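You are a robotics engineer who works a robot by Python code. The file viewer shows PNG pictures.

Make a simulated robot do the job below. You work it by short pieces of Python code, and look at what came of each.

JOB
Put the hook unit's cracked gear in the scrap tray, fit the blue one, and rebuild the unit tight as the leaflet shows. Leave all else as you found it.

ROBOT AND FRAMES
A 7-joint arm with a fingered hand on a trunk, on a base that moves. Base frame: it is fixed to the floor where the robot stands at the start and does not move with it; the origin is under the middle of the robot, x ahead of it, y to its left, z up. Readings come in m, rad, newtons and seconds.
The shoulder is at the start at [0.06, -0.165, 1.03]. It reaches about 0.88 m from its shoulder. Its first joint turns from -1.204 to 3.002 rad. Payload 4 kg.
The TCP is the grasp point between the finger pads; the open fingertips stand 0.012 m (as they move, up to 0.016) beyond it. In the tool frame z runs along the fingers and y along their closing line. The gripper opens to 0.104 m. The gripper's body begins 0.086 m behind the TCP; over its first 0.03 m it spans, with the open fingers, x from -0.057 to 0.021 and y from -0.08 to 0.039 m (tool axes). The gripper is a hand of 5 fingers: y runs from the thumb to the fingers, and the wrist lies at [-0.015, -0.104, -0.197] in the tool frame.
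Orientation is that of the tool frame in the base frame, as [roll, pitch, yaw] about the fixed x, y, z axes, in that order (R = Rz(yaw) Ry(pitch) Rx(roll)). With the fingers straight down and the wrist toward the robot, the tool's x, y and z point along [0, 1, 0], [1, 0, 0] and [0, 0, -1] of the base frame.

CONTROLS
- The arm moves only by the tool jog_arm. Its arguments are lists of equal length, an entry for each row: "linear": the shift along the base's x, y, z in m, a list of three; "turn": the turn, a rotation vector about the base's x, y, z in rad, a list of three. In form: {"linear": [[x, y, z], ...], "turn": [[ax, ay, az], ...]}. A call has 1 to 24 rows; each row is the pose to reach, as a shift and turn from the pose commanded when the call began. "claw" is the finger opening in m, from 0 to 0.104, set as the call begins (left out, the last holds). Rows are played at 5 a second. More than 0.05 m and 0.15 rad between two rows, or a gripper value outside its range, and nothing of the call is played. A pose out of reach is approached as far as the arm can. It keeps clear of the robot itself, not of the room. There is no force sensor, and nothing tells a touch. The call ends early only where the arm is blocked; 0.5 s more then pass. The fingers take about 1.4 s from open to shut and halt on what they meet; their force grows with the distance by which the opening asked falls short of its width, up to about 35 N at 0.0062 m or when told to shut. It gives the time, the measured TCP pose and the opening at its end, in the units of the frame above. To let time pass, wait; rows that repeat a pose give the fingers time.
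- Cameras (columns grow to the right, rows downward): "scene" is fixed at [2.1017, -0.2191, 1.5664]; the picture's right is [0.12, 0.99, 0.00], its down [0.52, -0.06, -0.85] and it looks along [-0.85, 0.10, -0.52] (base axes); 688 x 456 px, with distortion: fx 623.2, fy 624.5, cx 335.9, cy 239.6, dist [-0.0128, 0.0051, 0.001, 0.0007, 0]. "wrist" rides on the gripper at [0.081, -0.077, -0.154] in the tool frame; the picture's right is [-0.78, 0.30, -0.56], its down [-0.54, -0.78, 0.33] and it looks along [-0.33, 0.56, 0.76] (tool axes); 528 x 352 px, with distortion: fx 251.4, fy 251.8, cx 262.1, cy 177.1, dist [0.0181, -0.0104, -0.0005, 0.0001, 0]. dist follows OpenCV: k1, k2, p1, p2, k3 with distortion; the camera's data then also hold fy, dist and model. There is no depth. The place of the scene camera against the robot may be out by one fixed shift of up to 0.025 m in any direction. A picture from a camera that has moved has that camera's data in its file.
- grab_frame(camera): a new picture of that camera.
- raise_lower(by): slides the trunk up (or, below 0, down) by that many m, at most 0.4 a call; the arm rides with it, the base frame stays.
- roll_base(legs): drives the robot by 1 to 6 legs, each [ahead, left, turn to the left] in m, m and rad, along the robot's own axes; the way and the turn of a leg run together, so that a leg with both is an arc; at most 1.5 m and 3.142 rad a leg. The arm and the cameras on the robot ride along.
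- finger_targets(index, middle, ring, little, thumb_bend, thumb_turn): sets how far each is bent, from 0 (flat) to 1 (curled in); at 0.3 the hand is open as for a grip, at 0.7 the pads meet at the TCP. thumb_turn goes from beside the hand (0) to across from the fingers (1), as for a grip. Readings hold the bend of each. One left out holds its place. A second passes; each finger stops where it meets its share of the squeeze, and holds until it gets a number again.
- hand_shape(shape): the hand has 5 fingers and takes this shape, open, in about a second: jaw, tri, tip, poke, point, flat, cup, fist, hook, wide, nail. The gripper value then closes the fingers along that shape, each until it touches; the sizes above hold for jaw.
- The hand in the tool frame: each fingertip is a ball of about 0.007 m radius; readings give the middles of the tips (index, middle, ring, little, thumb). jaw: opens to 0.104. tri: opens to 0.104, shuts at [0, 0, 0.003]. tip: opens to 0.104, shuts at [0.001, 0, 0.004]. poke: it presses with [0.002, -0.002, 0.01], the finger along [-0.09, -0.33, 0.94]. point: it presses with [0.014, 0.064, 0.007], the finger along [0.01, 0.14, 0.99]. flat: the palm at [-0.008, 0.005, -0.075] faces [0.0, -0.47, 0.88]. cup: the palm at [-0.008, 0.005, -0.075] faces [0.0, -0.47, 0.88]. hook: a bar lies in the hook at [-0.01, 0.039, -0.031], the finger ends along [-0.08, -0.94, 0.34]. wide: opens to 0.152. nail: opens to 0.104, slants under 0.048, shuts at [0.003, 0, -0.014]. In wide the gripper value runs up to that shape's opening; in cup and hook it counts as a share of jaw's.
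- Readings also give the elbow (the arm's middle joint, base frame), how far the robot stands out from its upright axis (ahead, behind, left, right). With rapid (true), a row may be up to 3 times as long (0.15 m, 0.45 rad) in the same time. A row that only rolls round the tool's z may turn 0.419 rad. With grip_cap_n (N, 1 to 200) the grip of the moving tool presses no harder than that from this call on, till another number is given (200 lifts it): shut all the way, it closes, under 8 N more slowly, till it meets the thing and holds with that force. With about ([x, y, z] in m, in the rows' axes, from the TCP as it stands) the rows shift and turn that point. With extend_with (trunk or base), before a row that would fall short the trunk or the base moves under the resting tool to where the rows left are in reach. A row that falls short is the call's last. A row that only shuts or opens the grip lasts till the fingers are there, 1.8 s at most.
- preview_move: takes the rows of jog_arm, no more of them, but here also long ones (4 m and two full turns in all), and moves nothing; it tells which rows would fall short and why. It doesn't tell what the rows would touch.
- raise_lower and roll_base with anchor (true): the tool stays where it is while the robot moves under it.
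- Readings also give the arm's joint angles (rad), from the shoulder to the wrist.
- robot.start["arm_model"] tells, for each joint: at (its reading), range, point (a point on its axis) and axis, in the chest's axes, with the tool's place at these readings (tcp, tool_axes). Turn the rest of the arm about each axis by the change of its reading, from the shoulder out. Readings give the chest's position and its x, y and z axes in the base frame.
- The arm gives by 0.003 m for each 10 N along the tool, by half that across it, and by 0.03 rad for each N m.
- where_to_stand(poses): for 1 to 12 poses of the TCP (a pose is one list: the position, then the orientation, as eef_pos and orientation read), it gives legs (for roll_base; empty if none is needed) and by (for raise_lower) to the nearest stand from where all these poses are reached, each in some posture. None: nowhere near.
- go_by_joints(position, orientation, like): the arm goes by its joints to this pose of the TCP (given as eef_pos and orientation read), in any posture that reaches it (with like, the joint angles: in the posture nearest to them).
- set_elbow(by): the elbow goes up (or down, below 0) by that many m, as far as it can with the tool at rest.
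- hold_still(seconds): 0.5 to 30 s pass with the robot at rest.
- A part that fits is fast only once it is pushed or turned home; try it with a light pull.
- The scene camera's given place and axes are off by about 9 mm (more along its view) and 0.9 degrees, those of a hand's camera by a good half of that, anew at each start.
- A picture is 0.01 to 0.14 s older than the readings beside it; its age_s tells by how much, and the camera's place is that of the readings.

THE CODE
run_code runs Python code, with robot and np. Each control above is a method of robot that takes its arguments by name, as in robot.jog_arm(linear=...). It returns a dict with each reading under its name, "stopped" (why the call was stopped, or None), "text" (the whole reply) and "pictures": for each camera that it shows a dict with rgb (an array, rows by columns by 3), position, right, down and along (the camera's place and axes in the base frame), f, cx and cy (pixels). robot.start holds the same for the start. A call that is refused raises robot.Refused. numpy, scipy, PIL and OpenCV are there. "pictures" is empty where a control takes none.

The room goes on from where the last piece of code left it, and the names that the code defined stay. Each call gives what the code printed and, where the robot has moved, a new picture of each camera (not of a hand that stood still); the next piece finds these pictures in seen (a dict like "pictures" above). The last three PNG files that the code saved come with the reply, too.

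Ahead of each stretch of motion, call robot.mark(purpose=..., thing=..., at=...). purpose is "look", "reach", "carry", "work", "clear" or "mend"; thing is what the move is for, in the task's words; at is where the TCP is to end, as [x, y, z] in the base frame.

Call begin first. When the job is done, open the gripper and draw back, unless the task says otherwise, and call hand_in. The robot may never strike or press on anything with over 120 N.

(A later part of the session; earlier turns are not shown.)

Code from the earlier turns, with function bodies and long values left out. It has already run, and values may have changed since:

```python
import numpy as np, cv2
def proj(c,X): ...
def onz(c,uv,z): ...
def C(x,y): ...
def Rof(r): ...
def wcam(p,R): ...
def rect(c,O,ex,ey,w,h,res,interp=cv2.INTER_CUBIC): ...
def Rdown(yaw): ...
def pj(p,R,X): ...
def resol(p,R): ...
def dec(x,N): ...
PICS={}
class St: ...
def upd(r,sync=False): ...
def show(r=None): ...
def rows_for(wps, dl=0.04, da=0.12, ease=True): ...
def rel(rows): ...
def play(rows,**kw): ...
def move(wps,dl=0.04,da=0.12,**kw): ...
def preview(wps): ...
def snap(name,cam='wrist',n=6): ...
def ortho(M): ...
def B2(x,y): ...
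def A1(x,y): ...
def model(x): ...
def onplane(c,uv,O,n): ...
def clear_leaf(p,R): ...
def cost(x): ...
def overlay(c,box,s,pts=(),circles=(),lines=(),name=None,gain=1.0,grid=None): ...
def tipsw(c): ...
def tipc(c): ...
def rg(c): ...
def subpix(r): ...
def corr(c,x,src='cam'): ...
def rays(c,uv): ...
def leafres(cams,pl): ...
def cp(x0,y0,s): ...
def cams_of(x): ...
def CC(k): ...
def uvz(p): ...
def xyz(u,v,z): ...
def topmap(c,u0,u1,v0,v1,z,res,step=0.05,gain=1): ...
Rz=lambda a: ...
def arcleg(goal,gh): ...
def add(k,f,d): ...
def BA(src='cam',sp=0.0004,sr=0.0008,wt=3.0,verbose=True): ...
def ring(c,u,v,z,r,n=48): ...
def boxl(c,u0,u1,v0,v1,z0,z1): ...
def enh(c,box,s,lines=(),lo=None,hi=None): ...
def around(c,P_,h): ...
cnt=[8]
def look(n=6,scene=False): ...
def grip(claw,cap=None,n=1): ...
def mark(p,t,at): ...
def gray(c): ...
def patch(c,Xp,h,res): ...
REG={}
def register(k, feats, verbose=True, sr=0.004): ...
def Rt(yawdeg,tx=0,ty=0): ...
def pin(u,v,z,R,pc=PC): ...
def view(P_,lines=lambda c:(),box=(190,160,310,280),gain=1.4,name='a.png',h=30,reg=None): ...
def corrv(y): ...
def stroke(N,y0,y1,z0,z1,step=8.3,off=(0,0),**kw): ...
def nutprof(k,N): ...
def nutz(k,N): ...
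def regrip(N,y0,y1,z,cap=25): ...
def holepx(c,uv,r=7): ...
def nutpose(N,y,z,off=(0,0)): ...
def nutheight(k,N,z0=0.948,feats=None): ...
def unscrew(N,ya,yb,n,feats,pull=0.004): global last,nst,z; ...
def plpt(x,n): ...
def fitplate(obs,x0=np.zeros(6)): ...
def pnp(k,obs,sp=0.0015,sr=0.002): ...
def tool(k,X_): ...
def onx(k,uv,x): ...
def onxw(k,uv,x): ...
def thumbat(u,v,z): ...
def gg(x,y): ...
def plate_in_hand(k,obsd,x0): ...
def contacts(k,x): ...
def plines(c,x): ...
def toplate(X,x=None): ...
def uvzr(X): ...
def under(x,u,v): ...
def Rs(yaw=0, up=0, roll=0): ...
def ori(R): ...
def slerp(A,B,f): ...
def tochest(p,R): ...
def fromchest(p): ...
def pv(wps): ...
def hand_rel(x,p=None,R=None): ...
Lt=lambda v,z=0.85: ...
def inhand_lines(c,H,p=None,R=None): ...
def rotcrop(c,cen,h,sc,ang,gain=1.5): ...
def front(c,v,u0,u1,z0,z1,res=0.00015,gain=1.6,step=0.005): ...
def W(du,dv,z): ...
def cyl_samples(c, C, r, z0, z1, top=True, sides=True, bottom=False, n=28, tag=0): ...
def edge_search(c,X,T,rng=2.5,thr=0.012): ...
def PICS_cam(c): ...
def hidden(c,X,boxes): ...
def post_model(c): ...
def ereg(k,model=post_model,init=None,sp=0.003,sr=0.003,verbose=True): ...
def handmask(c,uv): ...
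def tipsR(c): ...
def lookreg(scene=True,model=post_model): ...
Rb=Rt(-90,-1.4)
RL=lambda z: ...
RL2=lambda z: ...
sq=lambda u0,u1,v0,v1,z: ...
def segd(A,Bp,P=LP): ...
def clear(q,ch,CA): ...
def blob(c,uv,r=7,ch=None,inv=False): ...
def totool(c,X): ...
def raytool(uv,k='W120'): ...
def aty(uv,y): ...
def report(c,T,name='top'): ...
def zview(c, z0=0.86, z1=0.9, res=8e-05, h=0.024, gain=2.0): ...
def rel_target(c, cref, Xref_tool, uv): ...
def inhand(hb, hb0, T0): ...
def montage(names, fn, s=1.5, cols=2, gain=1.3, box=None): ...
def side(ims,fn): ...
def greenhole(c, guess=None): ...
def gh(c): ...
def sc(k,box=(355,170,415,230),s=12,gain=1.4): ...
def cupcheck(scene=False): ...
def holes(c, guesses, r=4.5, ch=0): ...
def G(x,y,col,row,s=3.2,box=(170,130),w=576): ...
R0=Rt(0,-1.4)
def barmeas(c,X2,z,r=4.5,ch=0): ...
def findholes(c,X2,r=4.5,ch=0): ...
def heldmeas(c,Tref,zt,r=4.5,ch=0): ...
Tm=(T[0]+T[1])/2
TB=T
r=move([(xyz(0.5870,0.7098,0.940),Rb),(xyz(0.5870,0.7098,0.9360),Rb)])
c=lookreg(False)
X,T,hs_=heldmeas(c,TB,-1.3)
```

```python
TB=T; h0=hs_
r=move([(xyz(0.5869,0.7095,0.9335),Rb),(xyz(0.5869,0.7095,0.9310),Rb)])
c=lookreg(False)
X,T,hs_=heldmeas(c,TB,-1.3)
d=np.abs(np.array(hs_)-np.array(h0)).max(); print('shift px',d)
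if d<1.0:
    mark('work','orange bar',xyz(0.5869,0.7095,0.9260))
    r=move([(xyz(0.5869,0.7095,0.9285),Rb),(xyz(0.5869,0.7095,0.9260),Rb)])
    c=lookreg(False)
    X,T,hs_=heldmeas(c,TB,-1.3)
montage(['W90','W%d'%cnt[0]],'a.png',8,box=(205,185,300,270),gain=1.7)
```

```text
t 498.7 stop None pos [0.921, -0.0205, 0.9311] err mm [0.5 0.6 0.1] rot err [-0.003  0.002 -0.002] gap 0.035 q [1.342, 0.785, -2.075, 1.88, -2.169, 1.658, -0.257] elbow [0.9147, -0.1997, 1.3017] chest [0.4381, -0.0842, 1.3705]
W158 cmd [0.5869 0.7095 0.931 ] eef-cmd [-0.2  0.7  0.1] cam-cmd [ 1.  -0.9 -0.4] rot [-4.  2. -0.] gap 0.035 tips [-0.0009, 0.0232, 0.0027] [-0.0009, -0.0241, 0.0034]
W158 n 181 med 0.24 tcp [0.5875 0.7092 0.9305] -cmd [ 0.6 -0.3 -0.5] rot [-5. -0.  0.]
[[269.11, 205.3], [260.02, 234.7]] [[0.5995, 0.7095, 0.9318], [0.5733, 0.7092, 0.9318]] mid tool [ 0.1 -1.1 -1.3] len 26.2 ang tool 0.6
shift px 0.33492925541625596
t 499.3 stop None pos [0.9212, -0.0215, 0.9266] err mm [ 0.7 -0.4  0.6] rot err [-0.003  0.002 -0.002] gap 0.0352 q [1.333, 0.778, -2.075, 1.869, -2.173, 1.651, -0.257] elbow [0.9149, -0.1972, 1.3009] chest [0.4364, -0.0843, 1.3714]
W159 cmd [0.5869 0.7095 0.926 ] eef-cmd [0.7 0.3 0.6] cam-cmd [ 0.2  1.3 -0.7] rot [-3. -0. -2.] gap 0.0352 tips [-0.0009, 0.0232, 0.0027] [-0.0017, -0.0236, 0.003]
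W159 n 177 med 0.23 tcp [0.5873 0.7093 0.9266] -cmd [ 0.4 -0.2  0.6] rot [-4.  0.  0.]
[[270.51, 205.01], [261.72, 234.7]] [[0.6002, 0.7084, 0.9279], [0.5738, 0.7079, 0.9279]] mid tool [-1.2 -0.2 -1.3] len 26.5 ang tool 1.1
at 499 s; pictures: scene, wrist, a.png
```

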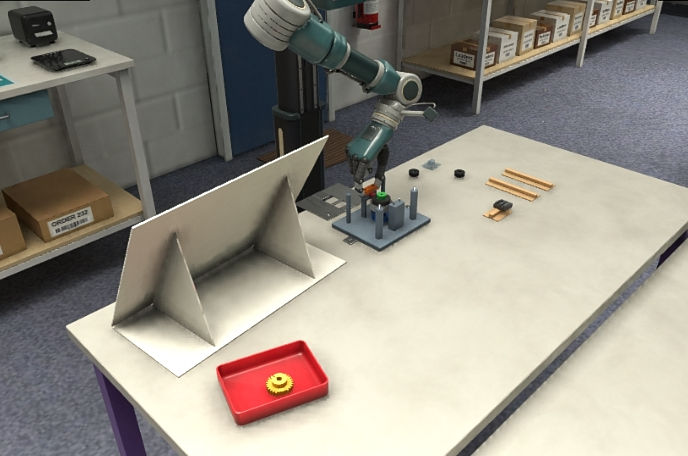

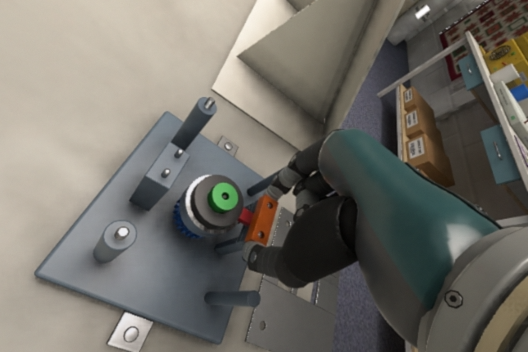

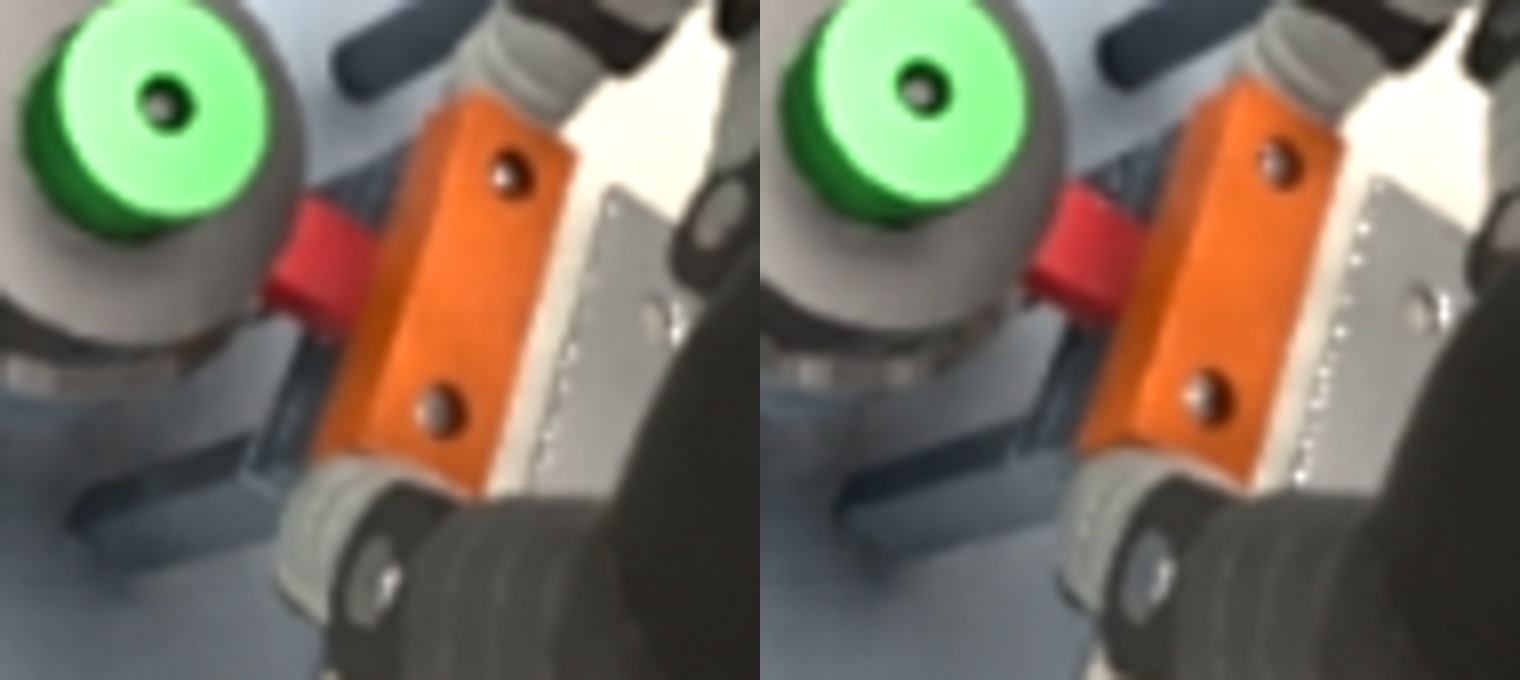

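```python
mark('clear','orange bar',xyz(0.5865,0.711,0.948))
grip(0.050,15)
r=move([(xyz(0.5866,0.7100,0.936),Rb),(xyz(0.5862,0.7105,0.948),Rb)])
c=lookreg(True)
X,T,hs_=barmeas(c,[xyz(0.6,0.7093,0.929),xyz(0.574,0.7093,0.929)],0.929)
ims=[topmap(REG[k],0.555,0.62,0.695,0.735,0.929,0.0001,0.005,1.8) for k in ['W89','W%d'%cnt[0]]]
side(ims,'a.png')
montage(['W83','W84','W85','W86','W87','W88'],'b.png',3.2,cols=3,box=(170,130,350,310),gain=1.6)
for k in ['W82','W83','W84','W85','W86','W87','W88']:
    c=REG.get(k) or CC(k)
    print(k, np.round(uvz(c['cmd'][0]),4), c['gap'], np.round(uvz(c['tcpc']),4), np.round(uvz(c['tcpr']),4) if 'tcpr' in c else None)
```

```text
gap 0.0508 bend [0.5, 0.93, 0.97, 0.97, 0.5, 1.0] None
t 501.5 stop None pos [0.9209, -0.0194, 0.947] err mm [ 0.   0.5 -1. ] rot err [-0.003  0.002 -0.   ] gap 0.0508 q [1.37, 0.801, -2.061, 1.913, -2.15, 1.686, -0.265] elbow [0.9166, -0.2035, 1.3106] chest [0.4375, -0.0839, 1.3699]
W160 cmd [0.5862 0.7105 0.948 ] eef-cmd [-0.4  0.3 -1. ] cam-cmd [ 0.  -0.8 -2.7] rot [-5.  1. -0.] gap 0.0508 tips [0.0008, 0.0314, 0.0038] [0.0001, -0.0339, 0.002]
W160 n 194 med 0.22 tcp [0.5859 0.71   0.9473] -cmd [-0.3 -0.5 -0.7] rot [-5. -1.  0.]
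[[256.99, 209.92], [248.09, 238.04]] [[0.5998, 0.7095, 0.929], [0.5732, 0.7087, 0.929]] mid tool [-0.8  0.1 18.3] len 26.5 ang tool 1.7
W82 [0.5875 0.7742 1.0099] 0.0992 [0.5867 0.7715 1.0094] [0.5876 0.7727 1.009 ]
W83 [0.5877 0.7842 0.945 ] 0.0482 [0.5867 0.7814 0.9444] [0.5873 0.7814 0.9444]
W84 [0.5887 0.7864 0.93  ] 0.026 [0.588  0.7849 0.9281] [0.5888 0.7852 0.9293]
W85 [0.5887 0.7864 0.946 ] 0.0234 [0.588  0.7837 0.9447] [0.5892 0.7847 0.9452]
W86 [0.348  0.9068 0.8795] 0.0235 [0.3441 0.9045 0.8792] None
W87 [0.351  0.9088 0.8683] 0.0235 [0.3491 0.9084 0.8675] None
W88 [0.351  0.9088 0.8683] 0.0424 [0.3498 0.9076 0.8675] None
at 501 s; pictures: scene, wrist, a.png, b.png
```

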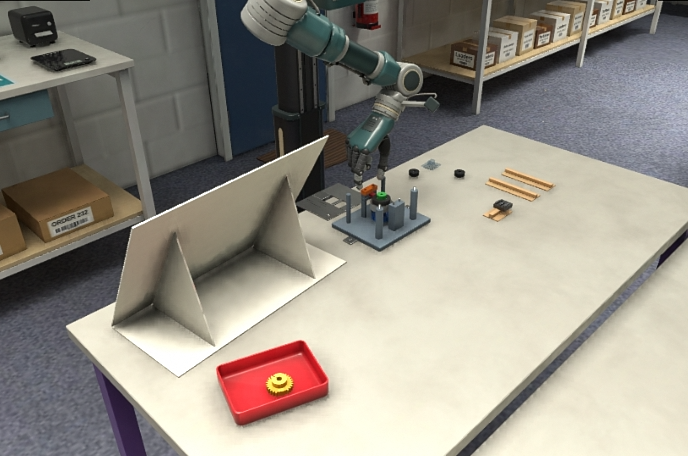

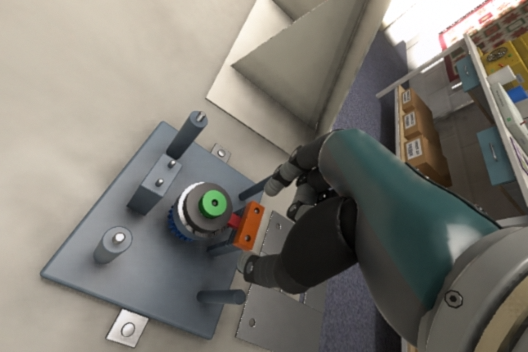

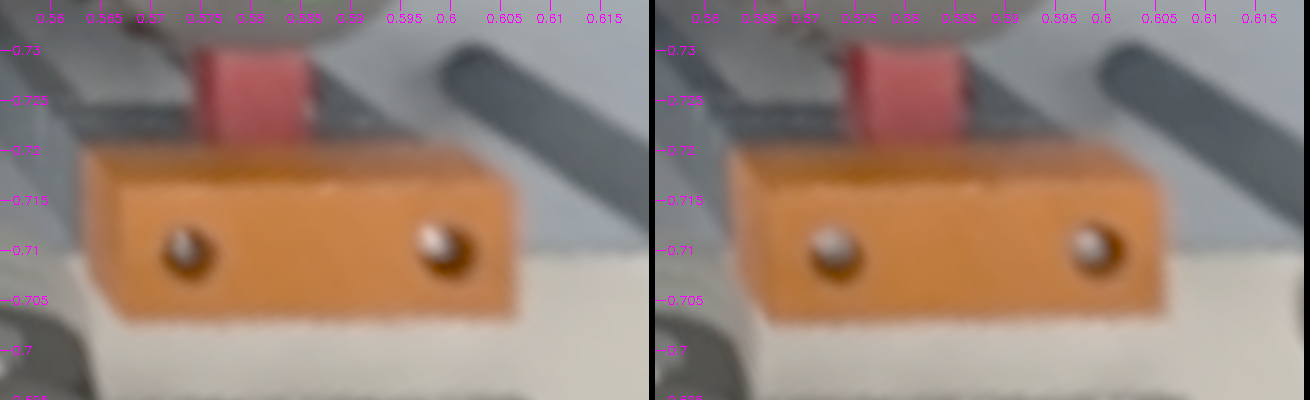

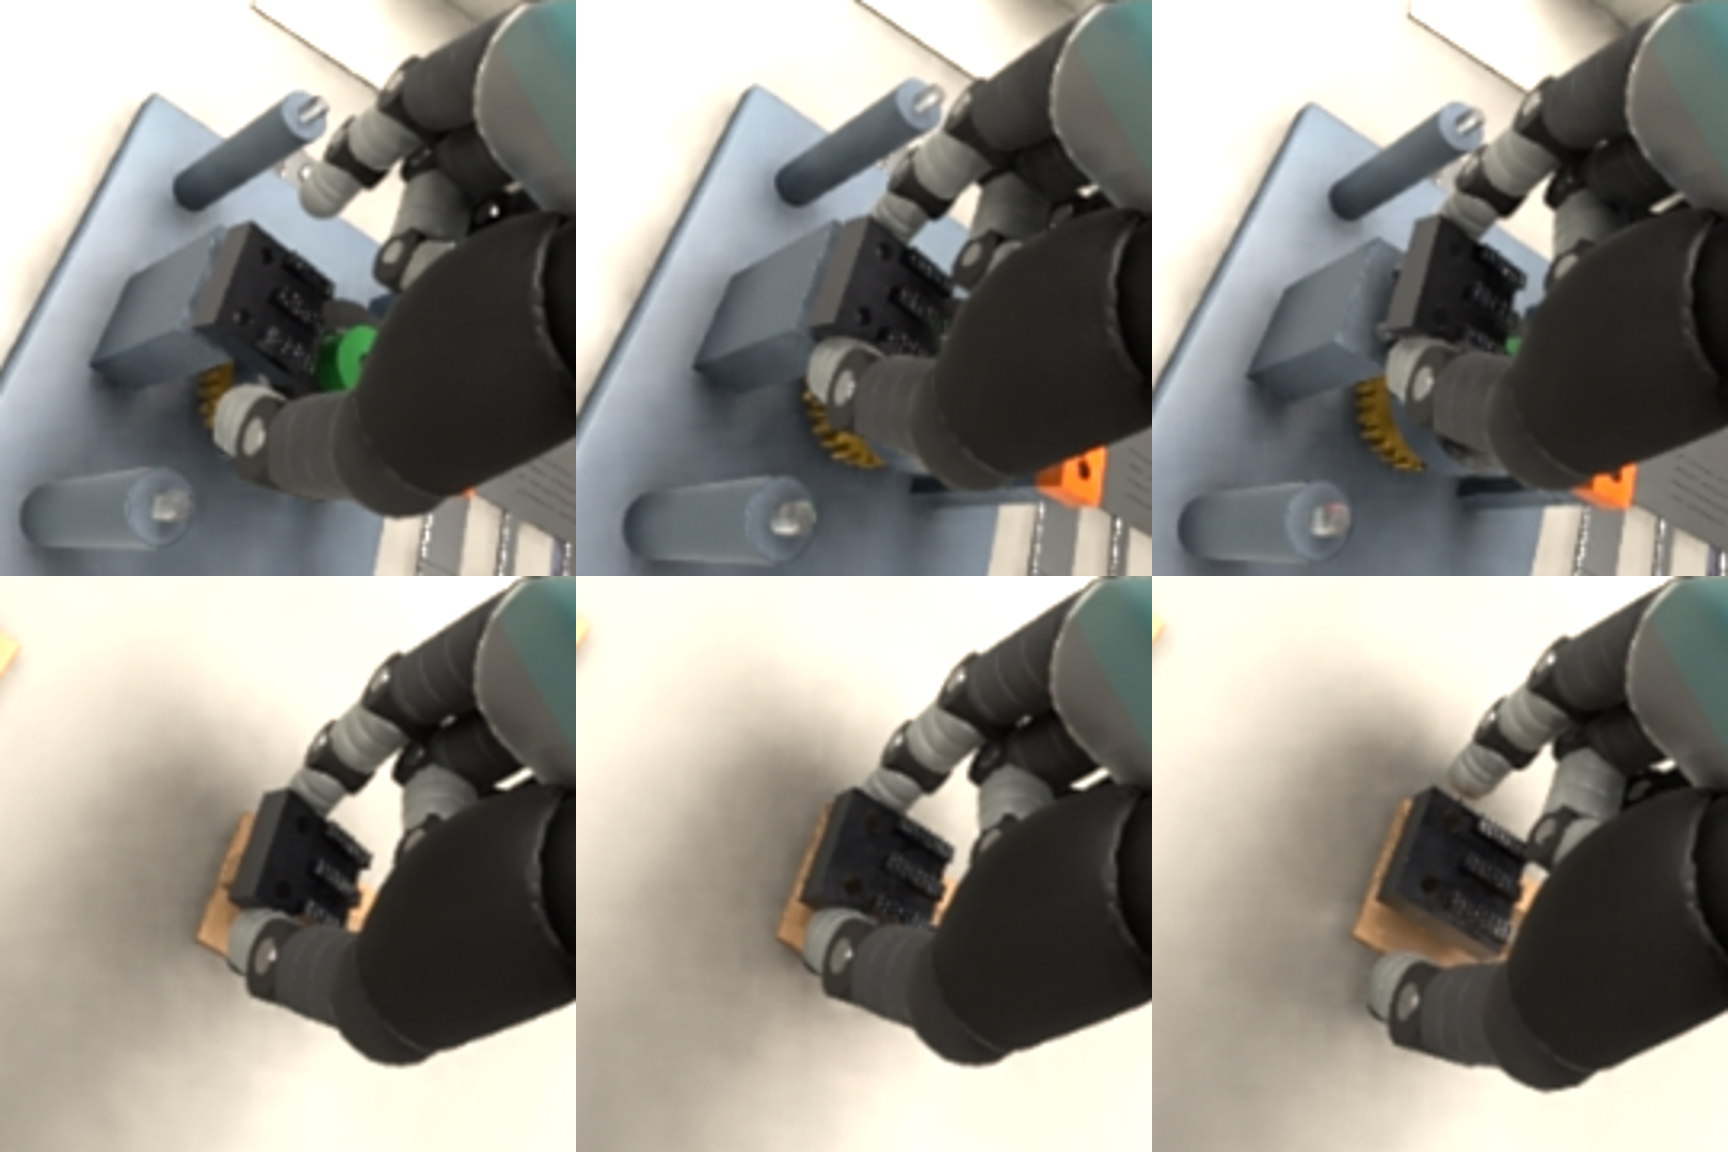

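```python
XD=[xyz(0.3425,0.9148,0.870),xyz(0.3423,0.8968,0.870)]
obs={}
for k in ['W141','W143','W152','W153','W155']:
    c=CC(k)
    XD_=[xyz(0.344,0.9148,0.870),xyz(0.344,0.8968,0.870)]
    hs_=findholes(c,XD_,r=5.5 if k in('W141','W143') else 4.5,ch=2); obs[k]=hs_
    print(k,[ (np.round(uvz(onz(c,h_,0.870)),4).tolist()) for h_ in hs_], round(np.linalg.norm(onz(c,hs_[0],0.870)-onz(c,hs_[1],0.870))*1000,2))
t=[topmap(CC('W153'),0.325,0.38,0.88,0.93,0.870,0.0001,0.005,2.5), topmap(REG['W83'],0.56,0.615,0.755,0.805,0.930,0.0001,0.005,3.5), topmap(REG['W82'],0.56,0.615,0.755,0.805,0.930,0.0001,0.005,3.5)]
side(t,'a.png')
t=[topmap(REG[k],0.56,0.615,0.765,0.81,z,0.0001,0.005,1.5) for k,z in [('W151',0.9265),('W150',0.9265),('W160',0.9265)]]
side(t,'b.png')
```

```text
W141 [[0.3437, 0.9146, 0.87], [0.3433, 0.8965, 0.87]] 18.16
W143 [[0.3414, 0.9129, 0.87], [0.3449, 0.8963, 0.87]] 16.92
W152 [[0.3452, 0.9149, 0.87], [0.345, 0.8967, 0.87]] 18.21
W153 [[0.3445, 0.9148, 0.87], [0.3444, 0.8968, 0.87]] 18.01
W155 [[0.345, 0.9166, 0.87], [0.3448, 0.8984, 0.87]] 18.2
at 501 s; pictures: a.png, b.png
```

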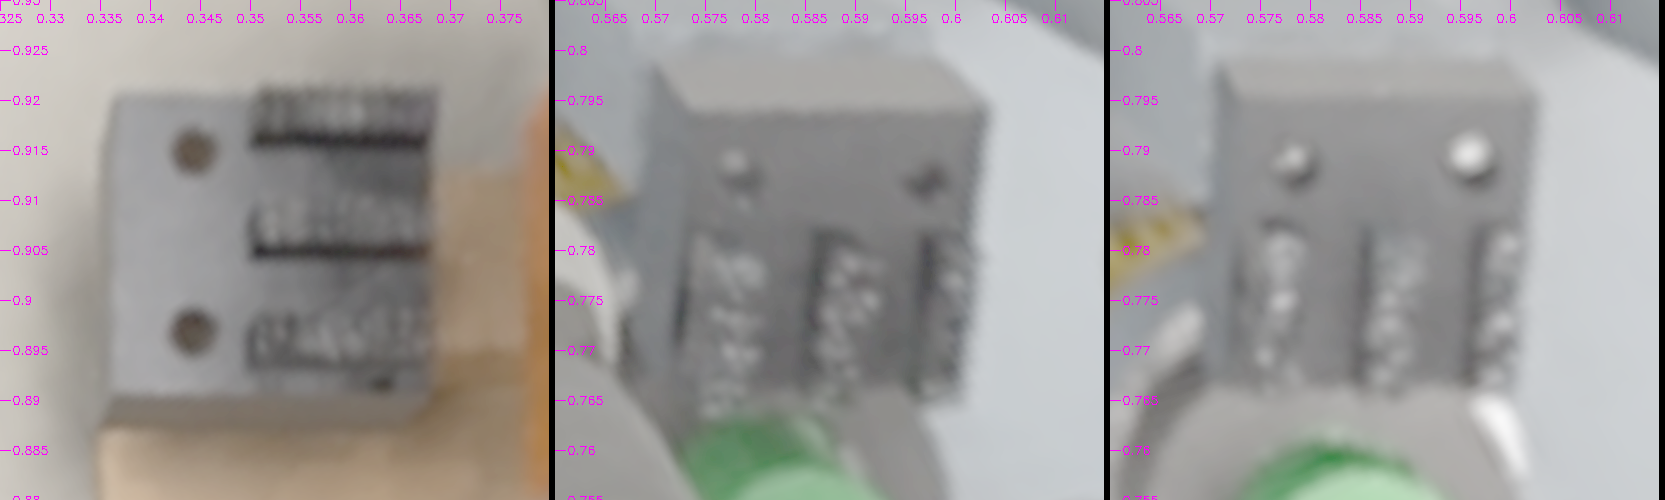

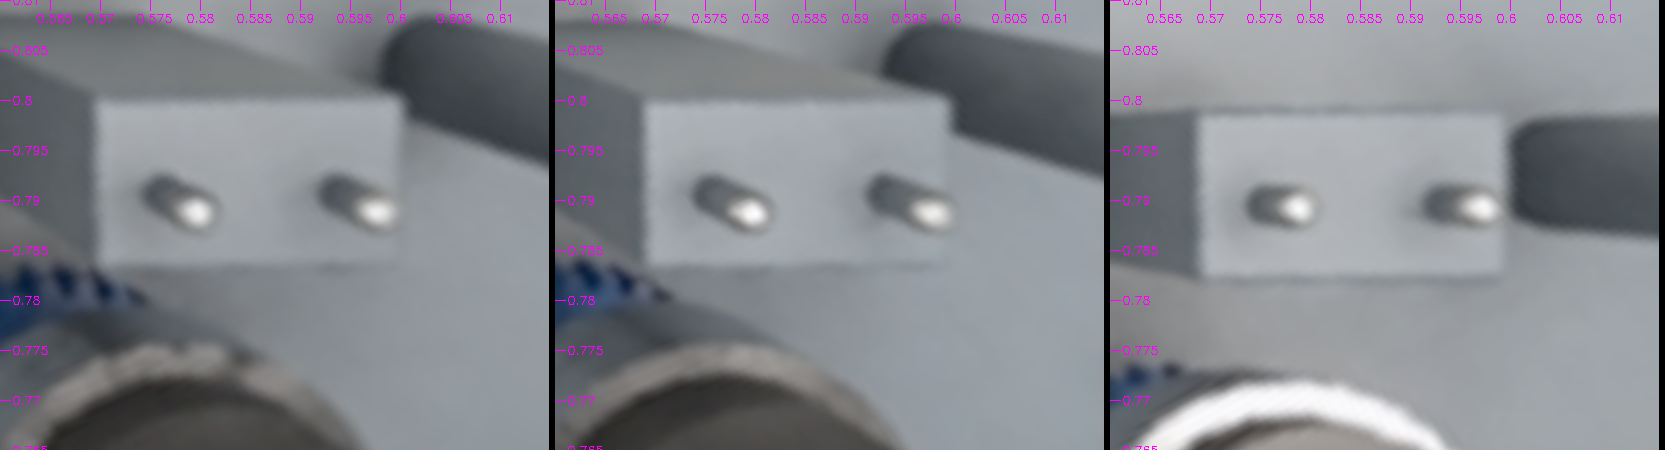

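```python
P=xyz(0.3512,0.9063,0.884)
wps=[(xyz(0.583,0.715,0.968),Rb),(xyz(0.55,0.745,0.976),Rt(-78,-1.4)),(xyz(0.46,0.82,0.968),Rt(-42,-1.4)),(xyz(0.375,0.888,0.935),Rt(-8,-1.4)),(xyz(0.3512,0.9063,0.903),R0),(P,R0)]
print(pv(wps))
mark('reach','black feed dog',xyz(0.3512,0.9063,0.8675))
r=move(wps,dl=0.04,da=0.14,claw=0.044)
c=look()
XD=[xyz(0.3445,0.9148,0.870),xyz(0.3444,0.8968,0.870)]
X,T,hs_=barmeas(c,XD,0.870,ch=2)
side([topmap(c,0.325,0.38,0.88,0.93,0.870,0.0001,0.005,2.5)],'a.png')
```

```text
every row is in reach
t 504.8 stop None pos [0.9279, 0.2872, 0.8843] err mm [-1.1  1.3  0.3] rot err [-0.002  0.003  0.003] gap 0.0435 q [1.354, 0.283, -2.19, 1.311, -2.548, 0.777, -1.367] elbow [0.8821, -0.0342, 1.2873] chest [0.4373, -0.0823, 1.3718]
W161 cmd [0.3512 0.9063 0.884 ] eef-cmd [-1.7 -0.   0.3] cam-cmd [-1.5  0.4 -0.6] rot [-2. -1.  2.] gap 0.0435 tips [0.0007, 0.0288, 0.0039] [0.0004, -0.0295, 0.0025]
[[252.82, 210.73], [245.67, 229.82]] [[0.3443, 0.9148, 0.87], [0.3441, 0.8968, 0.87]] mid tool [ 5.5 -1.2 13.3] len 18.0 ang tool -0.7
at 505 s; pictures: scene, wrist, a.png
```

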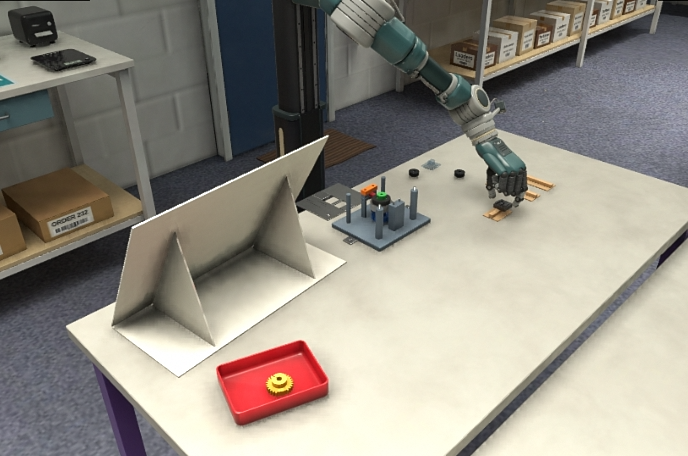

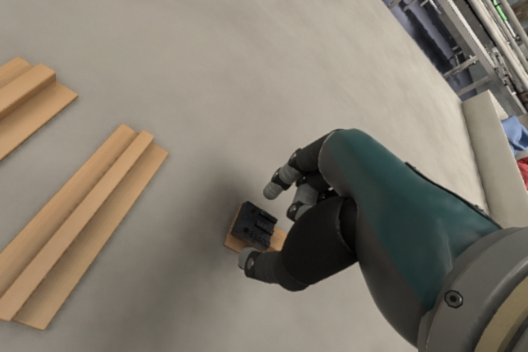

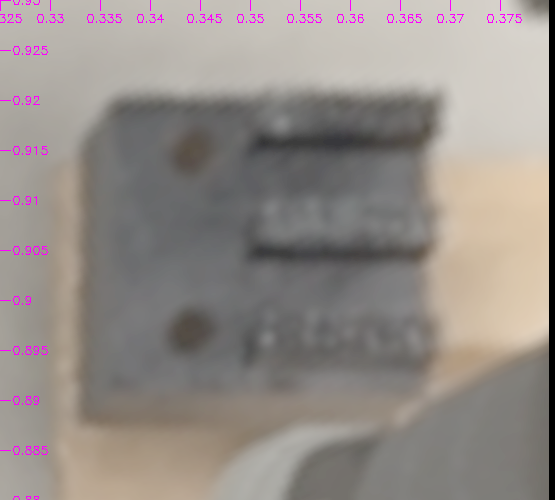

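```python
P=xyz(0.3530,0.9063,0.8686)
r=move([(xyz(0.3530,0.9063,0.876),R0),(P,R0)])
c=look()
X,T,hs_=barmeas(c,X,0.870,ch=2)
Tm=(T[0]+T[1])/2
if 5.5<Tm[0]<9.5 and abs(Tm[1]+1.3)<1.6:
    grip(0,15)
    c=look()
    X,T,hs_=barmeas(c,X,0.870,ch=2)
    TD=T
    mark('carry','black feed dog',xyz(0.588,0.782,0.9275))
    r=move([(xyz(0.3530,0.9063,0.876),R0),(xyz(0.3530,0.9063,0.888),R0)])
    c=look()
    X,T,hs_=heldmeas(c,TD,(TD[0][2]+TD[1][2])/2,ch=2)
    montage(['W%d'%(cnt[0]-1),'W%d'%cnt[0]],'a.png',8,box=(215,185,300,260),gain=2.6)
```

```text
t 505.4 stop None pos [0.9297, 0.2853, 0.8685] err mm [-0.4  0.9 -0.1] rot err [ 0.    -0.     0.001] gap 0.0435 q [1.319, 0.269, -2.19, 1.264, -2.571, 0.757, -1.358] elbow [0.8804, -0.0328, 1.2764] chest [0.4372, -0.0819, 1.3718]
W162 cmd [0.353  0.9063 0.8686] eef-cmd [-0.9  0.2 -0.1] cam-cmd [-3.4  1.4 -0.7] rot [-1.  0.  0.] gap 0.0435 tips [0.0007, 0.0288, 0.0039] [0.0004, -0.0295, 0.0025]
[[266.37, 206.56], [254.97, 224.99]] [[0.3469, 0.9167, 0.87], [0.3426, 0.8977, 0.87]] mid tool [ 4.8 -0.4 -2.2] len 19.4 ang tool -12.7
at 505 s; pictures: scene, wrist
```

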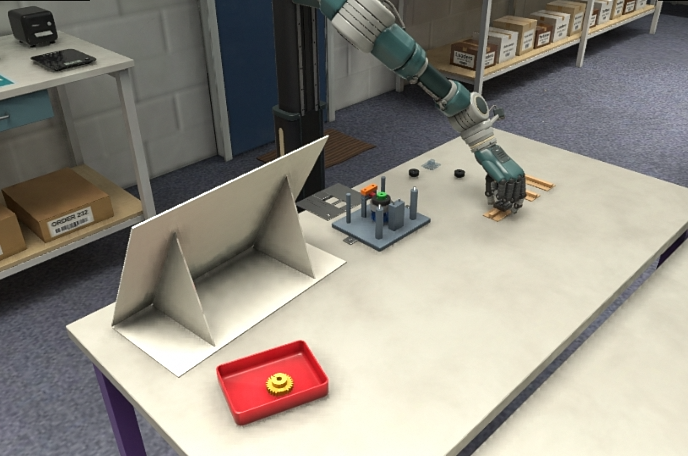

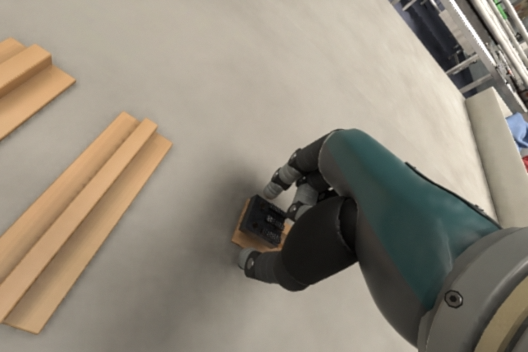

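```python
import cv2
def darkspot(c,g,r=3.0,sig=1.3,ch=None):
    im=c['rgb'].astype(np.float32)
    I=im.mean(2) if ch is None else im[...,ch]
    x0,y0=int(round(g[0])),int(round(g[1])); h_=14
    sub=I[y0-h_:y0+h_+1,x0-h_:x0+h_+1]
    D=cv2.GaussianBlur(sub,(0,0),sig)-cv2.GaussianBlur(sub,(0,0),sig*2.2)
    S=10; U=cv2.resize(D,None,fx=S,fy=S,interpolation=cv2.INTER_CUBIC)
    yy,xx=np.mgrid[:U.shape[0],:U.shape[1]]
    px=(xx+0.5)/S-0.5+x0-h_; py=(yy+0.5)/S-0.5+y0-h_
    U=np.where(np.hypot(px-g[0],py-g[1])<=r,U,1e9)
    j=np.unravel_index(np.argmin(U),U.shape)
    return np.array([px[j],py[j]])
def dogmeas(c,X2,z,r=3.5):
    hs_=[darkspot(c,np.ravel(proj(c,x))[:2],r=r,sig=1.7,ch=2) for x in X2]
    X=[onz(c,h_,z) for h_ in hs_]; T=[totool(c,x)*1000 for x in X]
    d=uvz(X[0])-uvz(X[1])
    print(np.round(hs_,2).tolist(), [np.round(uvz(x),4).tolist() for x in X],'mid tool',np.round((T[0]+T[1])/2,1),'len',round(np.linalg.norm(d)*1000,1),'ang tool',round(np.degrees(np.arctan2(T[0][0]-T[1][0],T[0][1]-T[1][1])),1))
    return X,T,hs_
c=look(n=12)
XD=[xyz(0.3428,0.9155,0.870),xyz(0.3426,0.8975,0.870)]
X,T,hs_=dogmeas(c,XD,0.870)
montage(['W161','W%d'%cnt[0]],'a.png',8,box=(215,185,300,260),gain=2.6)
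```

```text
W163 cmd [0.353  0.9063 0.8686] eef-cmd [-0.9  0.2 -0.1] cam-cmd [-3.4  1.4 -0.7] rot [-1.  0.  0.] gap 0.0435 tips [0.0007, 0.0288, 0.0039] [0.0004, -0.0295, 0.0025]
[[264.75, 203.25], [254.65, 225.15]] [[0.3446, 0.9185, 0.87], [0.3424, 0.8975, 0.87]] mid tool [ 6.1  0.4 -2.1] len 21.1 ang tool -5.9
at 505 s; pictures: a.png
```

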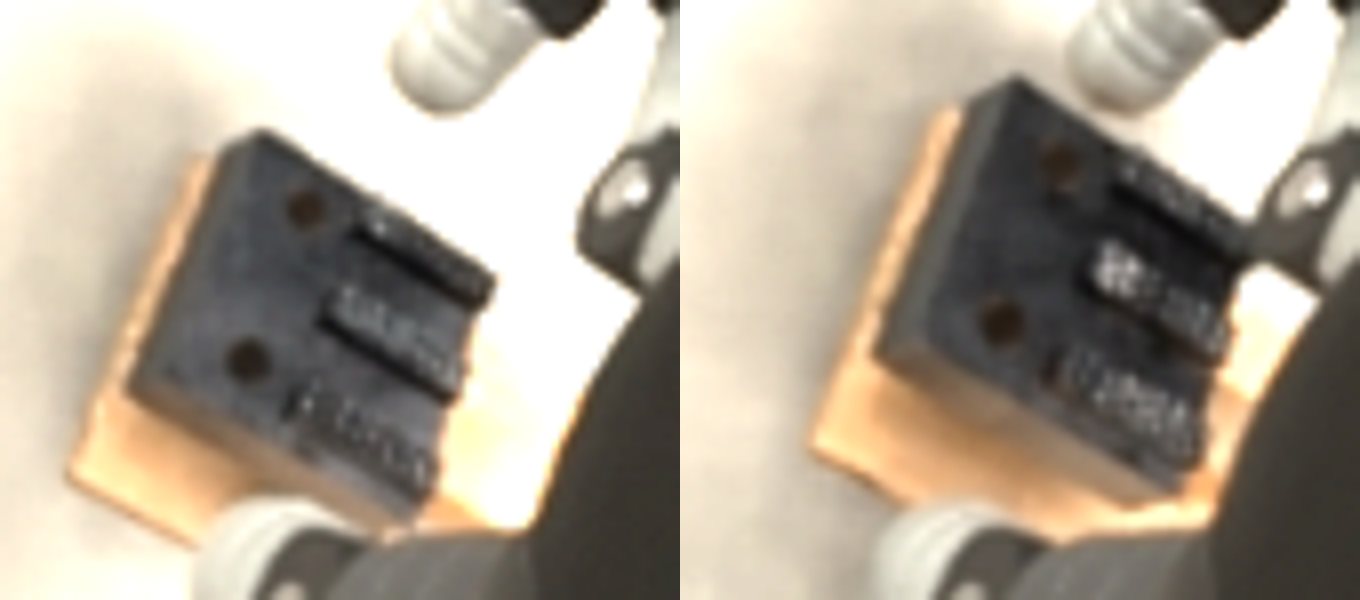

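```python
def px2(c,pts,z):
    X=[onz(c,np.array(h_,float),z) for h_ in pts]; T=[totool(c,x)*1000 for x in X]
    d=uvz(X[0])-uvz(X[1])
    print([np.round(uvz(x),4).tolist() for x in X],'mid tool',np.round((T[0]+T[1])/2,1),'len',round(np.linalg.norm(d)*1000,1),'ang tool',round(np.degrees(np.arctan2(T[0][0]-T[1][0],T[0][1]-T[1][1])),1))
    return X,T
X,T=px2(c,[(262.0,204.75),(254.7,225.0)],0.870)
grip(0,15)
c=look(n=12)
mark('carry','black feed dog',xyz(0.588,0.782,0.9275))
r=move([(xyz(0.3530,0.9063,0.876),R0),(xyz(0.3530,0.9063,0.888),R0)])
c=look(n=12)
montage(['W%d'%(cnt[0]-1),'W%d'%cnt[0]],'a.png',8,box=(215,185,300,260),gain=2.6)
```

```text
[[0.3427, 0.9159, 0.87], [0.3424, 0.8976, 0.87]] mid tool [ 7.  -0.9 -2.2] len 18.3 ang tool -0.9
gap 0.0261 bend [0.61, 0.96, 0.98, 0.99, 0.59, 1.0] None
W164 cmd [0.353  0.9063 0.8686] eef-cmd [-0.8  0.  -0.2] cam-cmd [-3.2  1.2 -0.8] rot [-1.  0. -0.] gap 0.0261 tips [-0.0002, 0.0183, 0.0047] [0.0004, -0.0201, 0.0026]
t 507.6 stop None pos [0.9286, 0.2864, 0.8891] err mm [-1.5  2.   1.1] rot err [0.002 0.001 0.001] gap 0.0254 q [1.361, 0.29, -2.185, 1.321, -2.546, 0.784, -1.368] elbow [0.8819, -0.0371, 1.2904] chest [0.4372, -0.0822, 1.3718]
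W165 cmd [0.353  0.9063 0.888 ] eef-cmd [-2.5  0.   1.1] cam-cmd [-1.9  2.5 -1.1] rot [-2.  0. -0.] gap 0.0254 tips [-0.0002, 0.0183, 0.0047] [0.0004, -0.0201, 0.0026]
at 508 s; pictures: scene, wrist, a.png
```

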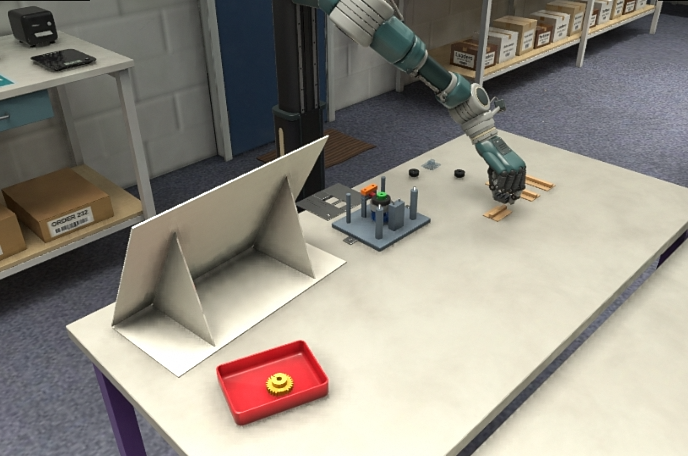

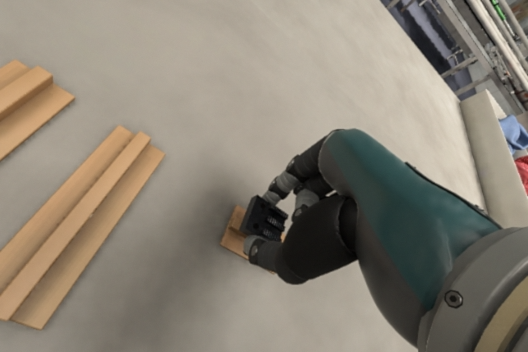

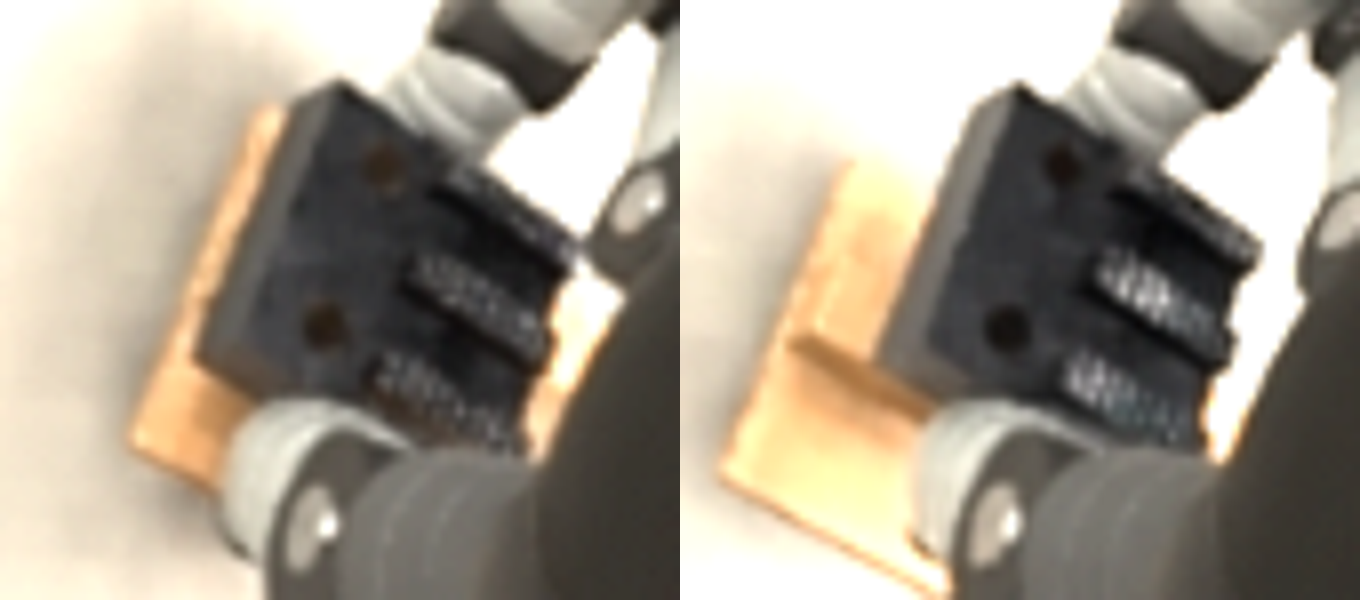

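```python
def ontool(c,uv,zt):
    p=c.get('tcpr',c['tcpc']); 
    return onz(c,np.array(uv,float),p[2]-zt/1000)
HD=[(262.4,205.1),(255.5,225.6)]
X,T=px2(c,HD,c['tcpc'][2]+0.0022)
Tm=(T[0]+T[1])/2
tu,tv=0.587-Tm[1]/1000, 0.7894-Tm[0]/1000
print(tu,tv)
P=xyz(tu,tv,0.9440)
wps=[(xyz(0.360,0.902,0.925),R0),(xyz(0.42,0.87,0.963),Rt(-25,-1.4)),(xyz(0.50,0.825,0.973),Rt(-60,-1.4)),(xyz(0.573,0.790,0.970),Rt(-88,-1.4)),(xyz(tu,tv,0.957),Rb),(P,Rb)]
print(pv(wps))
r=move(wps,dl=0.035,da=0.13)
c=lookreg(False)
hs_=[darkspot(c,g,r=1.5,sig=1.7) for g in HD]; print(hs_)
X,T=px2(c,HD,c['tcpr'][2]+0.0022)
montage(['W165','W%d'%cnt[0]],'a.png',8,box=(205,185,300,260),gain=2.6)
```

```text
[[0.3446, 0.9169, 0.8891], [0.3447, 0.8986, 0.8891]] mid tool [ 6.5 -1.  -2.2] len 18.3 ang tool 0.2
0.5879689251838068 0.7829482342692049
every row is in reach
t 511.2 stop None pos [0.9808, 0.0245, 0.9442] err mm [1.9 0.9 0.2] rot err [0.    0.003 0.006] gap 0.0254 q [1.395, 0.698, -2.042, 1.656, -2.098, 1.613, -0.429] elbow [0.9165, -0.1645, 1.3132] chest [0.4383, -0.0835, 1.3706]
W166 cmd [0.588  0.7829 0.944 ] eef-cmd [0.5 2.1 0.2] cam-cmd [-0.7  0.5  0.1] rot [-3. -0.  6.] gap 0.0254 tips [-0.0002, 0.0183, 0.0047] [0.0004, -0.0201, 0.0026]
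W166 n 194 med 0.27 tcp [0.588  0.7831 0.9439] -cmd [ 0.   0.1 -0.1] rot [ 9. 14.  5.]
[array([262.65, 203.65]), array([255.35, 225.45])]
[[0.5961, 0.7896, 0.9461], [0.5779, 0.7893, 0.9461]] mid tool [ 6.4 -0.9 -2.2] len 18.2 ang tool 0.5
at 511 s; pictures: scene, wrist, a.png
```

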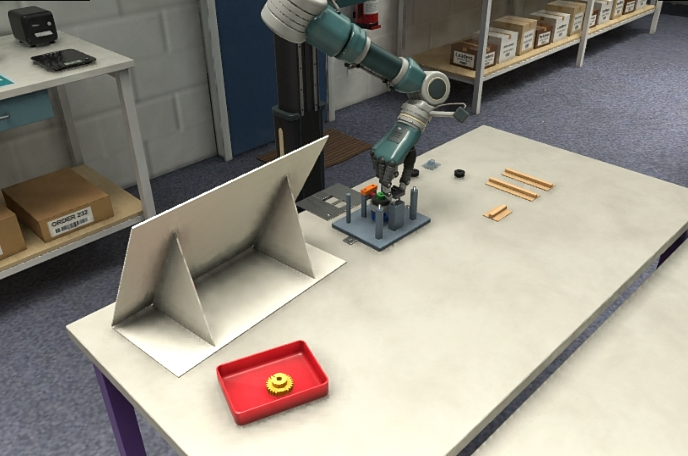

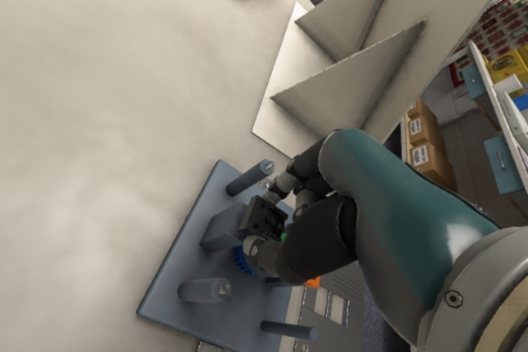

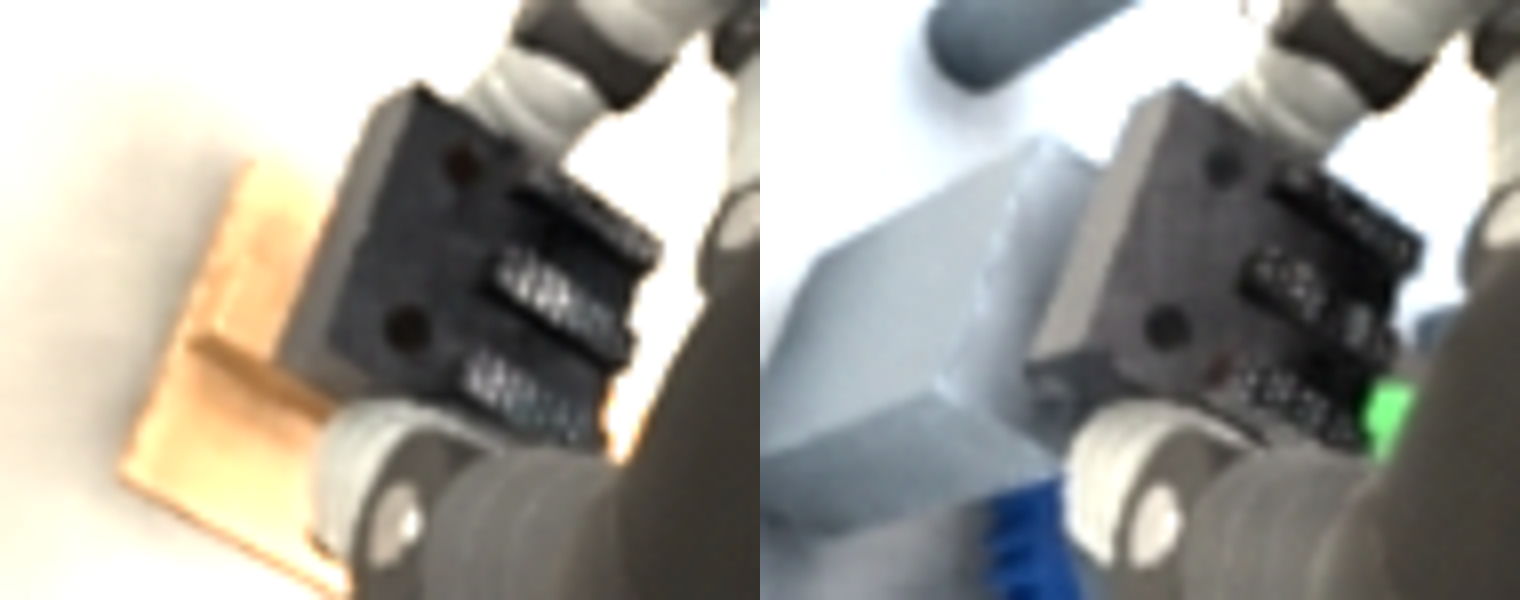

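```python
def tmatch(c,c0,box):
    a=c0['rgb'].astype(np.float32).mean(2); b=c['rgb'].astype(np.float32).mean(2)
    a=np.log(a+5); b=np.log(b+5)
    x0,y0,x1,y1=box; m=6; S=6
    t=cv2.resize(a[y0:y1,x0:x1],None,fx=S,fy=S,interpolation=cv2.INTER_CUBIC)
    s=cv2.resize(b[y0-m:y1+m,x0-m:x1+m],None,fx=S,fy=S,interpolation=cv2.INTER_CUBIC)
    R_=cv2.matchTemplate(s,t,cv2.TM_CCOEFF_NORMED); j=np.unravel_index(np.argmax(R_),R_.shape)
    return np.array([j[1]/S-m,j[0]/S-m]), R_.max()
c166=c
r=move([(xyz(0.588,0.7829,0.940),Rb),(xyz(0.588,0.7829,0.9362),Rb)])
c=lookreg(False)
d,q=tmatch(c,c166,(250,203,276,231)); print(d,q)
X,T=px2(c,np.array(HD)+d,c['tcpr'][2]+0.0022)
m=(uvz(X[0])+uvz(X[1]))/2; e=np.array([0.587,0.7894])-m[:2]; print('err',e)
if np.abs(e).max()<0.0006:
    r=move([(xyz(0.588,0.7829,0.934),Rb),(xyz(0.588,0.7829,0.9315),Rb)])
    c=lookreg(False)
    d,q=tmatch(c,c166,(250,203,276,231)); print(d,q)
    X,T=px2(c,np.array(HD)+d,c['tcpr'][2]+0.0022)
montage(['W166','W%d'%cnt[0]],'a.png',8,box=(205,185,300,260),gain=2.6)
```

```text
t 511.8 stop None pos [0.979, 0.0235, 0.9361] err mm [ 0.2 -0.  -0.1] rot err [-0.001  0.001 -0.002] gap 0.0254 q [1.379, 0.689, -2.042, 1.635, -2.101, 1.602, -0.422] elbow [0.917, -0.1666, 1.31] chest [0.4385, -0.0835, 1.3706]
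W167 cmd [0.588  0.7829 0.9362] eef-cmd [ 0.1  0.1 -0.1] cam-cmd [-0.6 -0.6 -1.4] rot [-2.  1. -3.] gap 0.0254 tips [-0.0002, 0.0183, 0.0047] [0.0004, -0.0201, 0.0026]
W167 n 191 med 0.26 tcp [0.5881 0.783  0.9357] -cmd [ 0.1  0.1 -0.5] rot [10. 14. -3.]
[ 0.     -0.1667] 0.9696344
[[0.5964, 0.7895, 0.9379], [0.5782, 0.7894, 0.9379]] mid tool [ 6.5 -0.8 -2.1] len 18.2 ang tool 0.5
err [-0.0003 -0.0001]
t 512.4 stop None pos [0.9802, 0.025, 0.9303] err mm [ 1.4  1.5 -1.2] rot err [-0.001  0.001 -0.002] gap 0.0257 q [1.368, 0.684, -2.044, 1.623, -2.105, 1.593, -0.422] elbow [0.9161, -0.1617, 1.303] chest [0.4385, -0.0838, 1.3706]
W168 cmd [0.588  0.7829 0.9315] eef-cmd [-0.3  2.  -1.2] cam-cmd [-0.1  0.9 -0.8] rot [-3.  1. -4.] gap 0.0257 tips [-0.0002, 0.0183, 0.0047] [-0.0012, -0.0195, 0.002]
W168 n 192 med 0.28 tcp [0.5882 0.7833 0.9309] -cmd [ 0.2  0.4 -0.6] rot [ 3. 12. -4.]
[0.5    0.1667] 0.8946189
[[0.5965, 0.7893, 0.9331], [0.5783, 0.7893, 0.9331]] mid tool [ 6.  -0.9 -2.2] len 18.2 ang tool 0.4
at 512 s; pictures: scene, wrist, a.png
```

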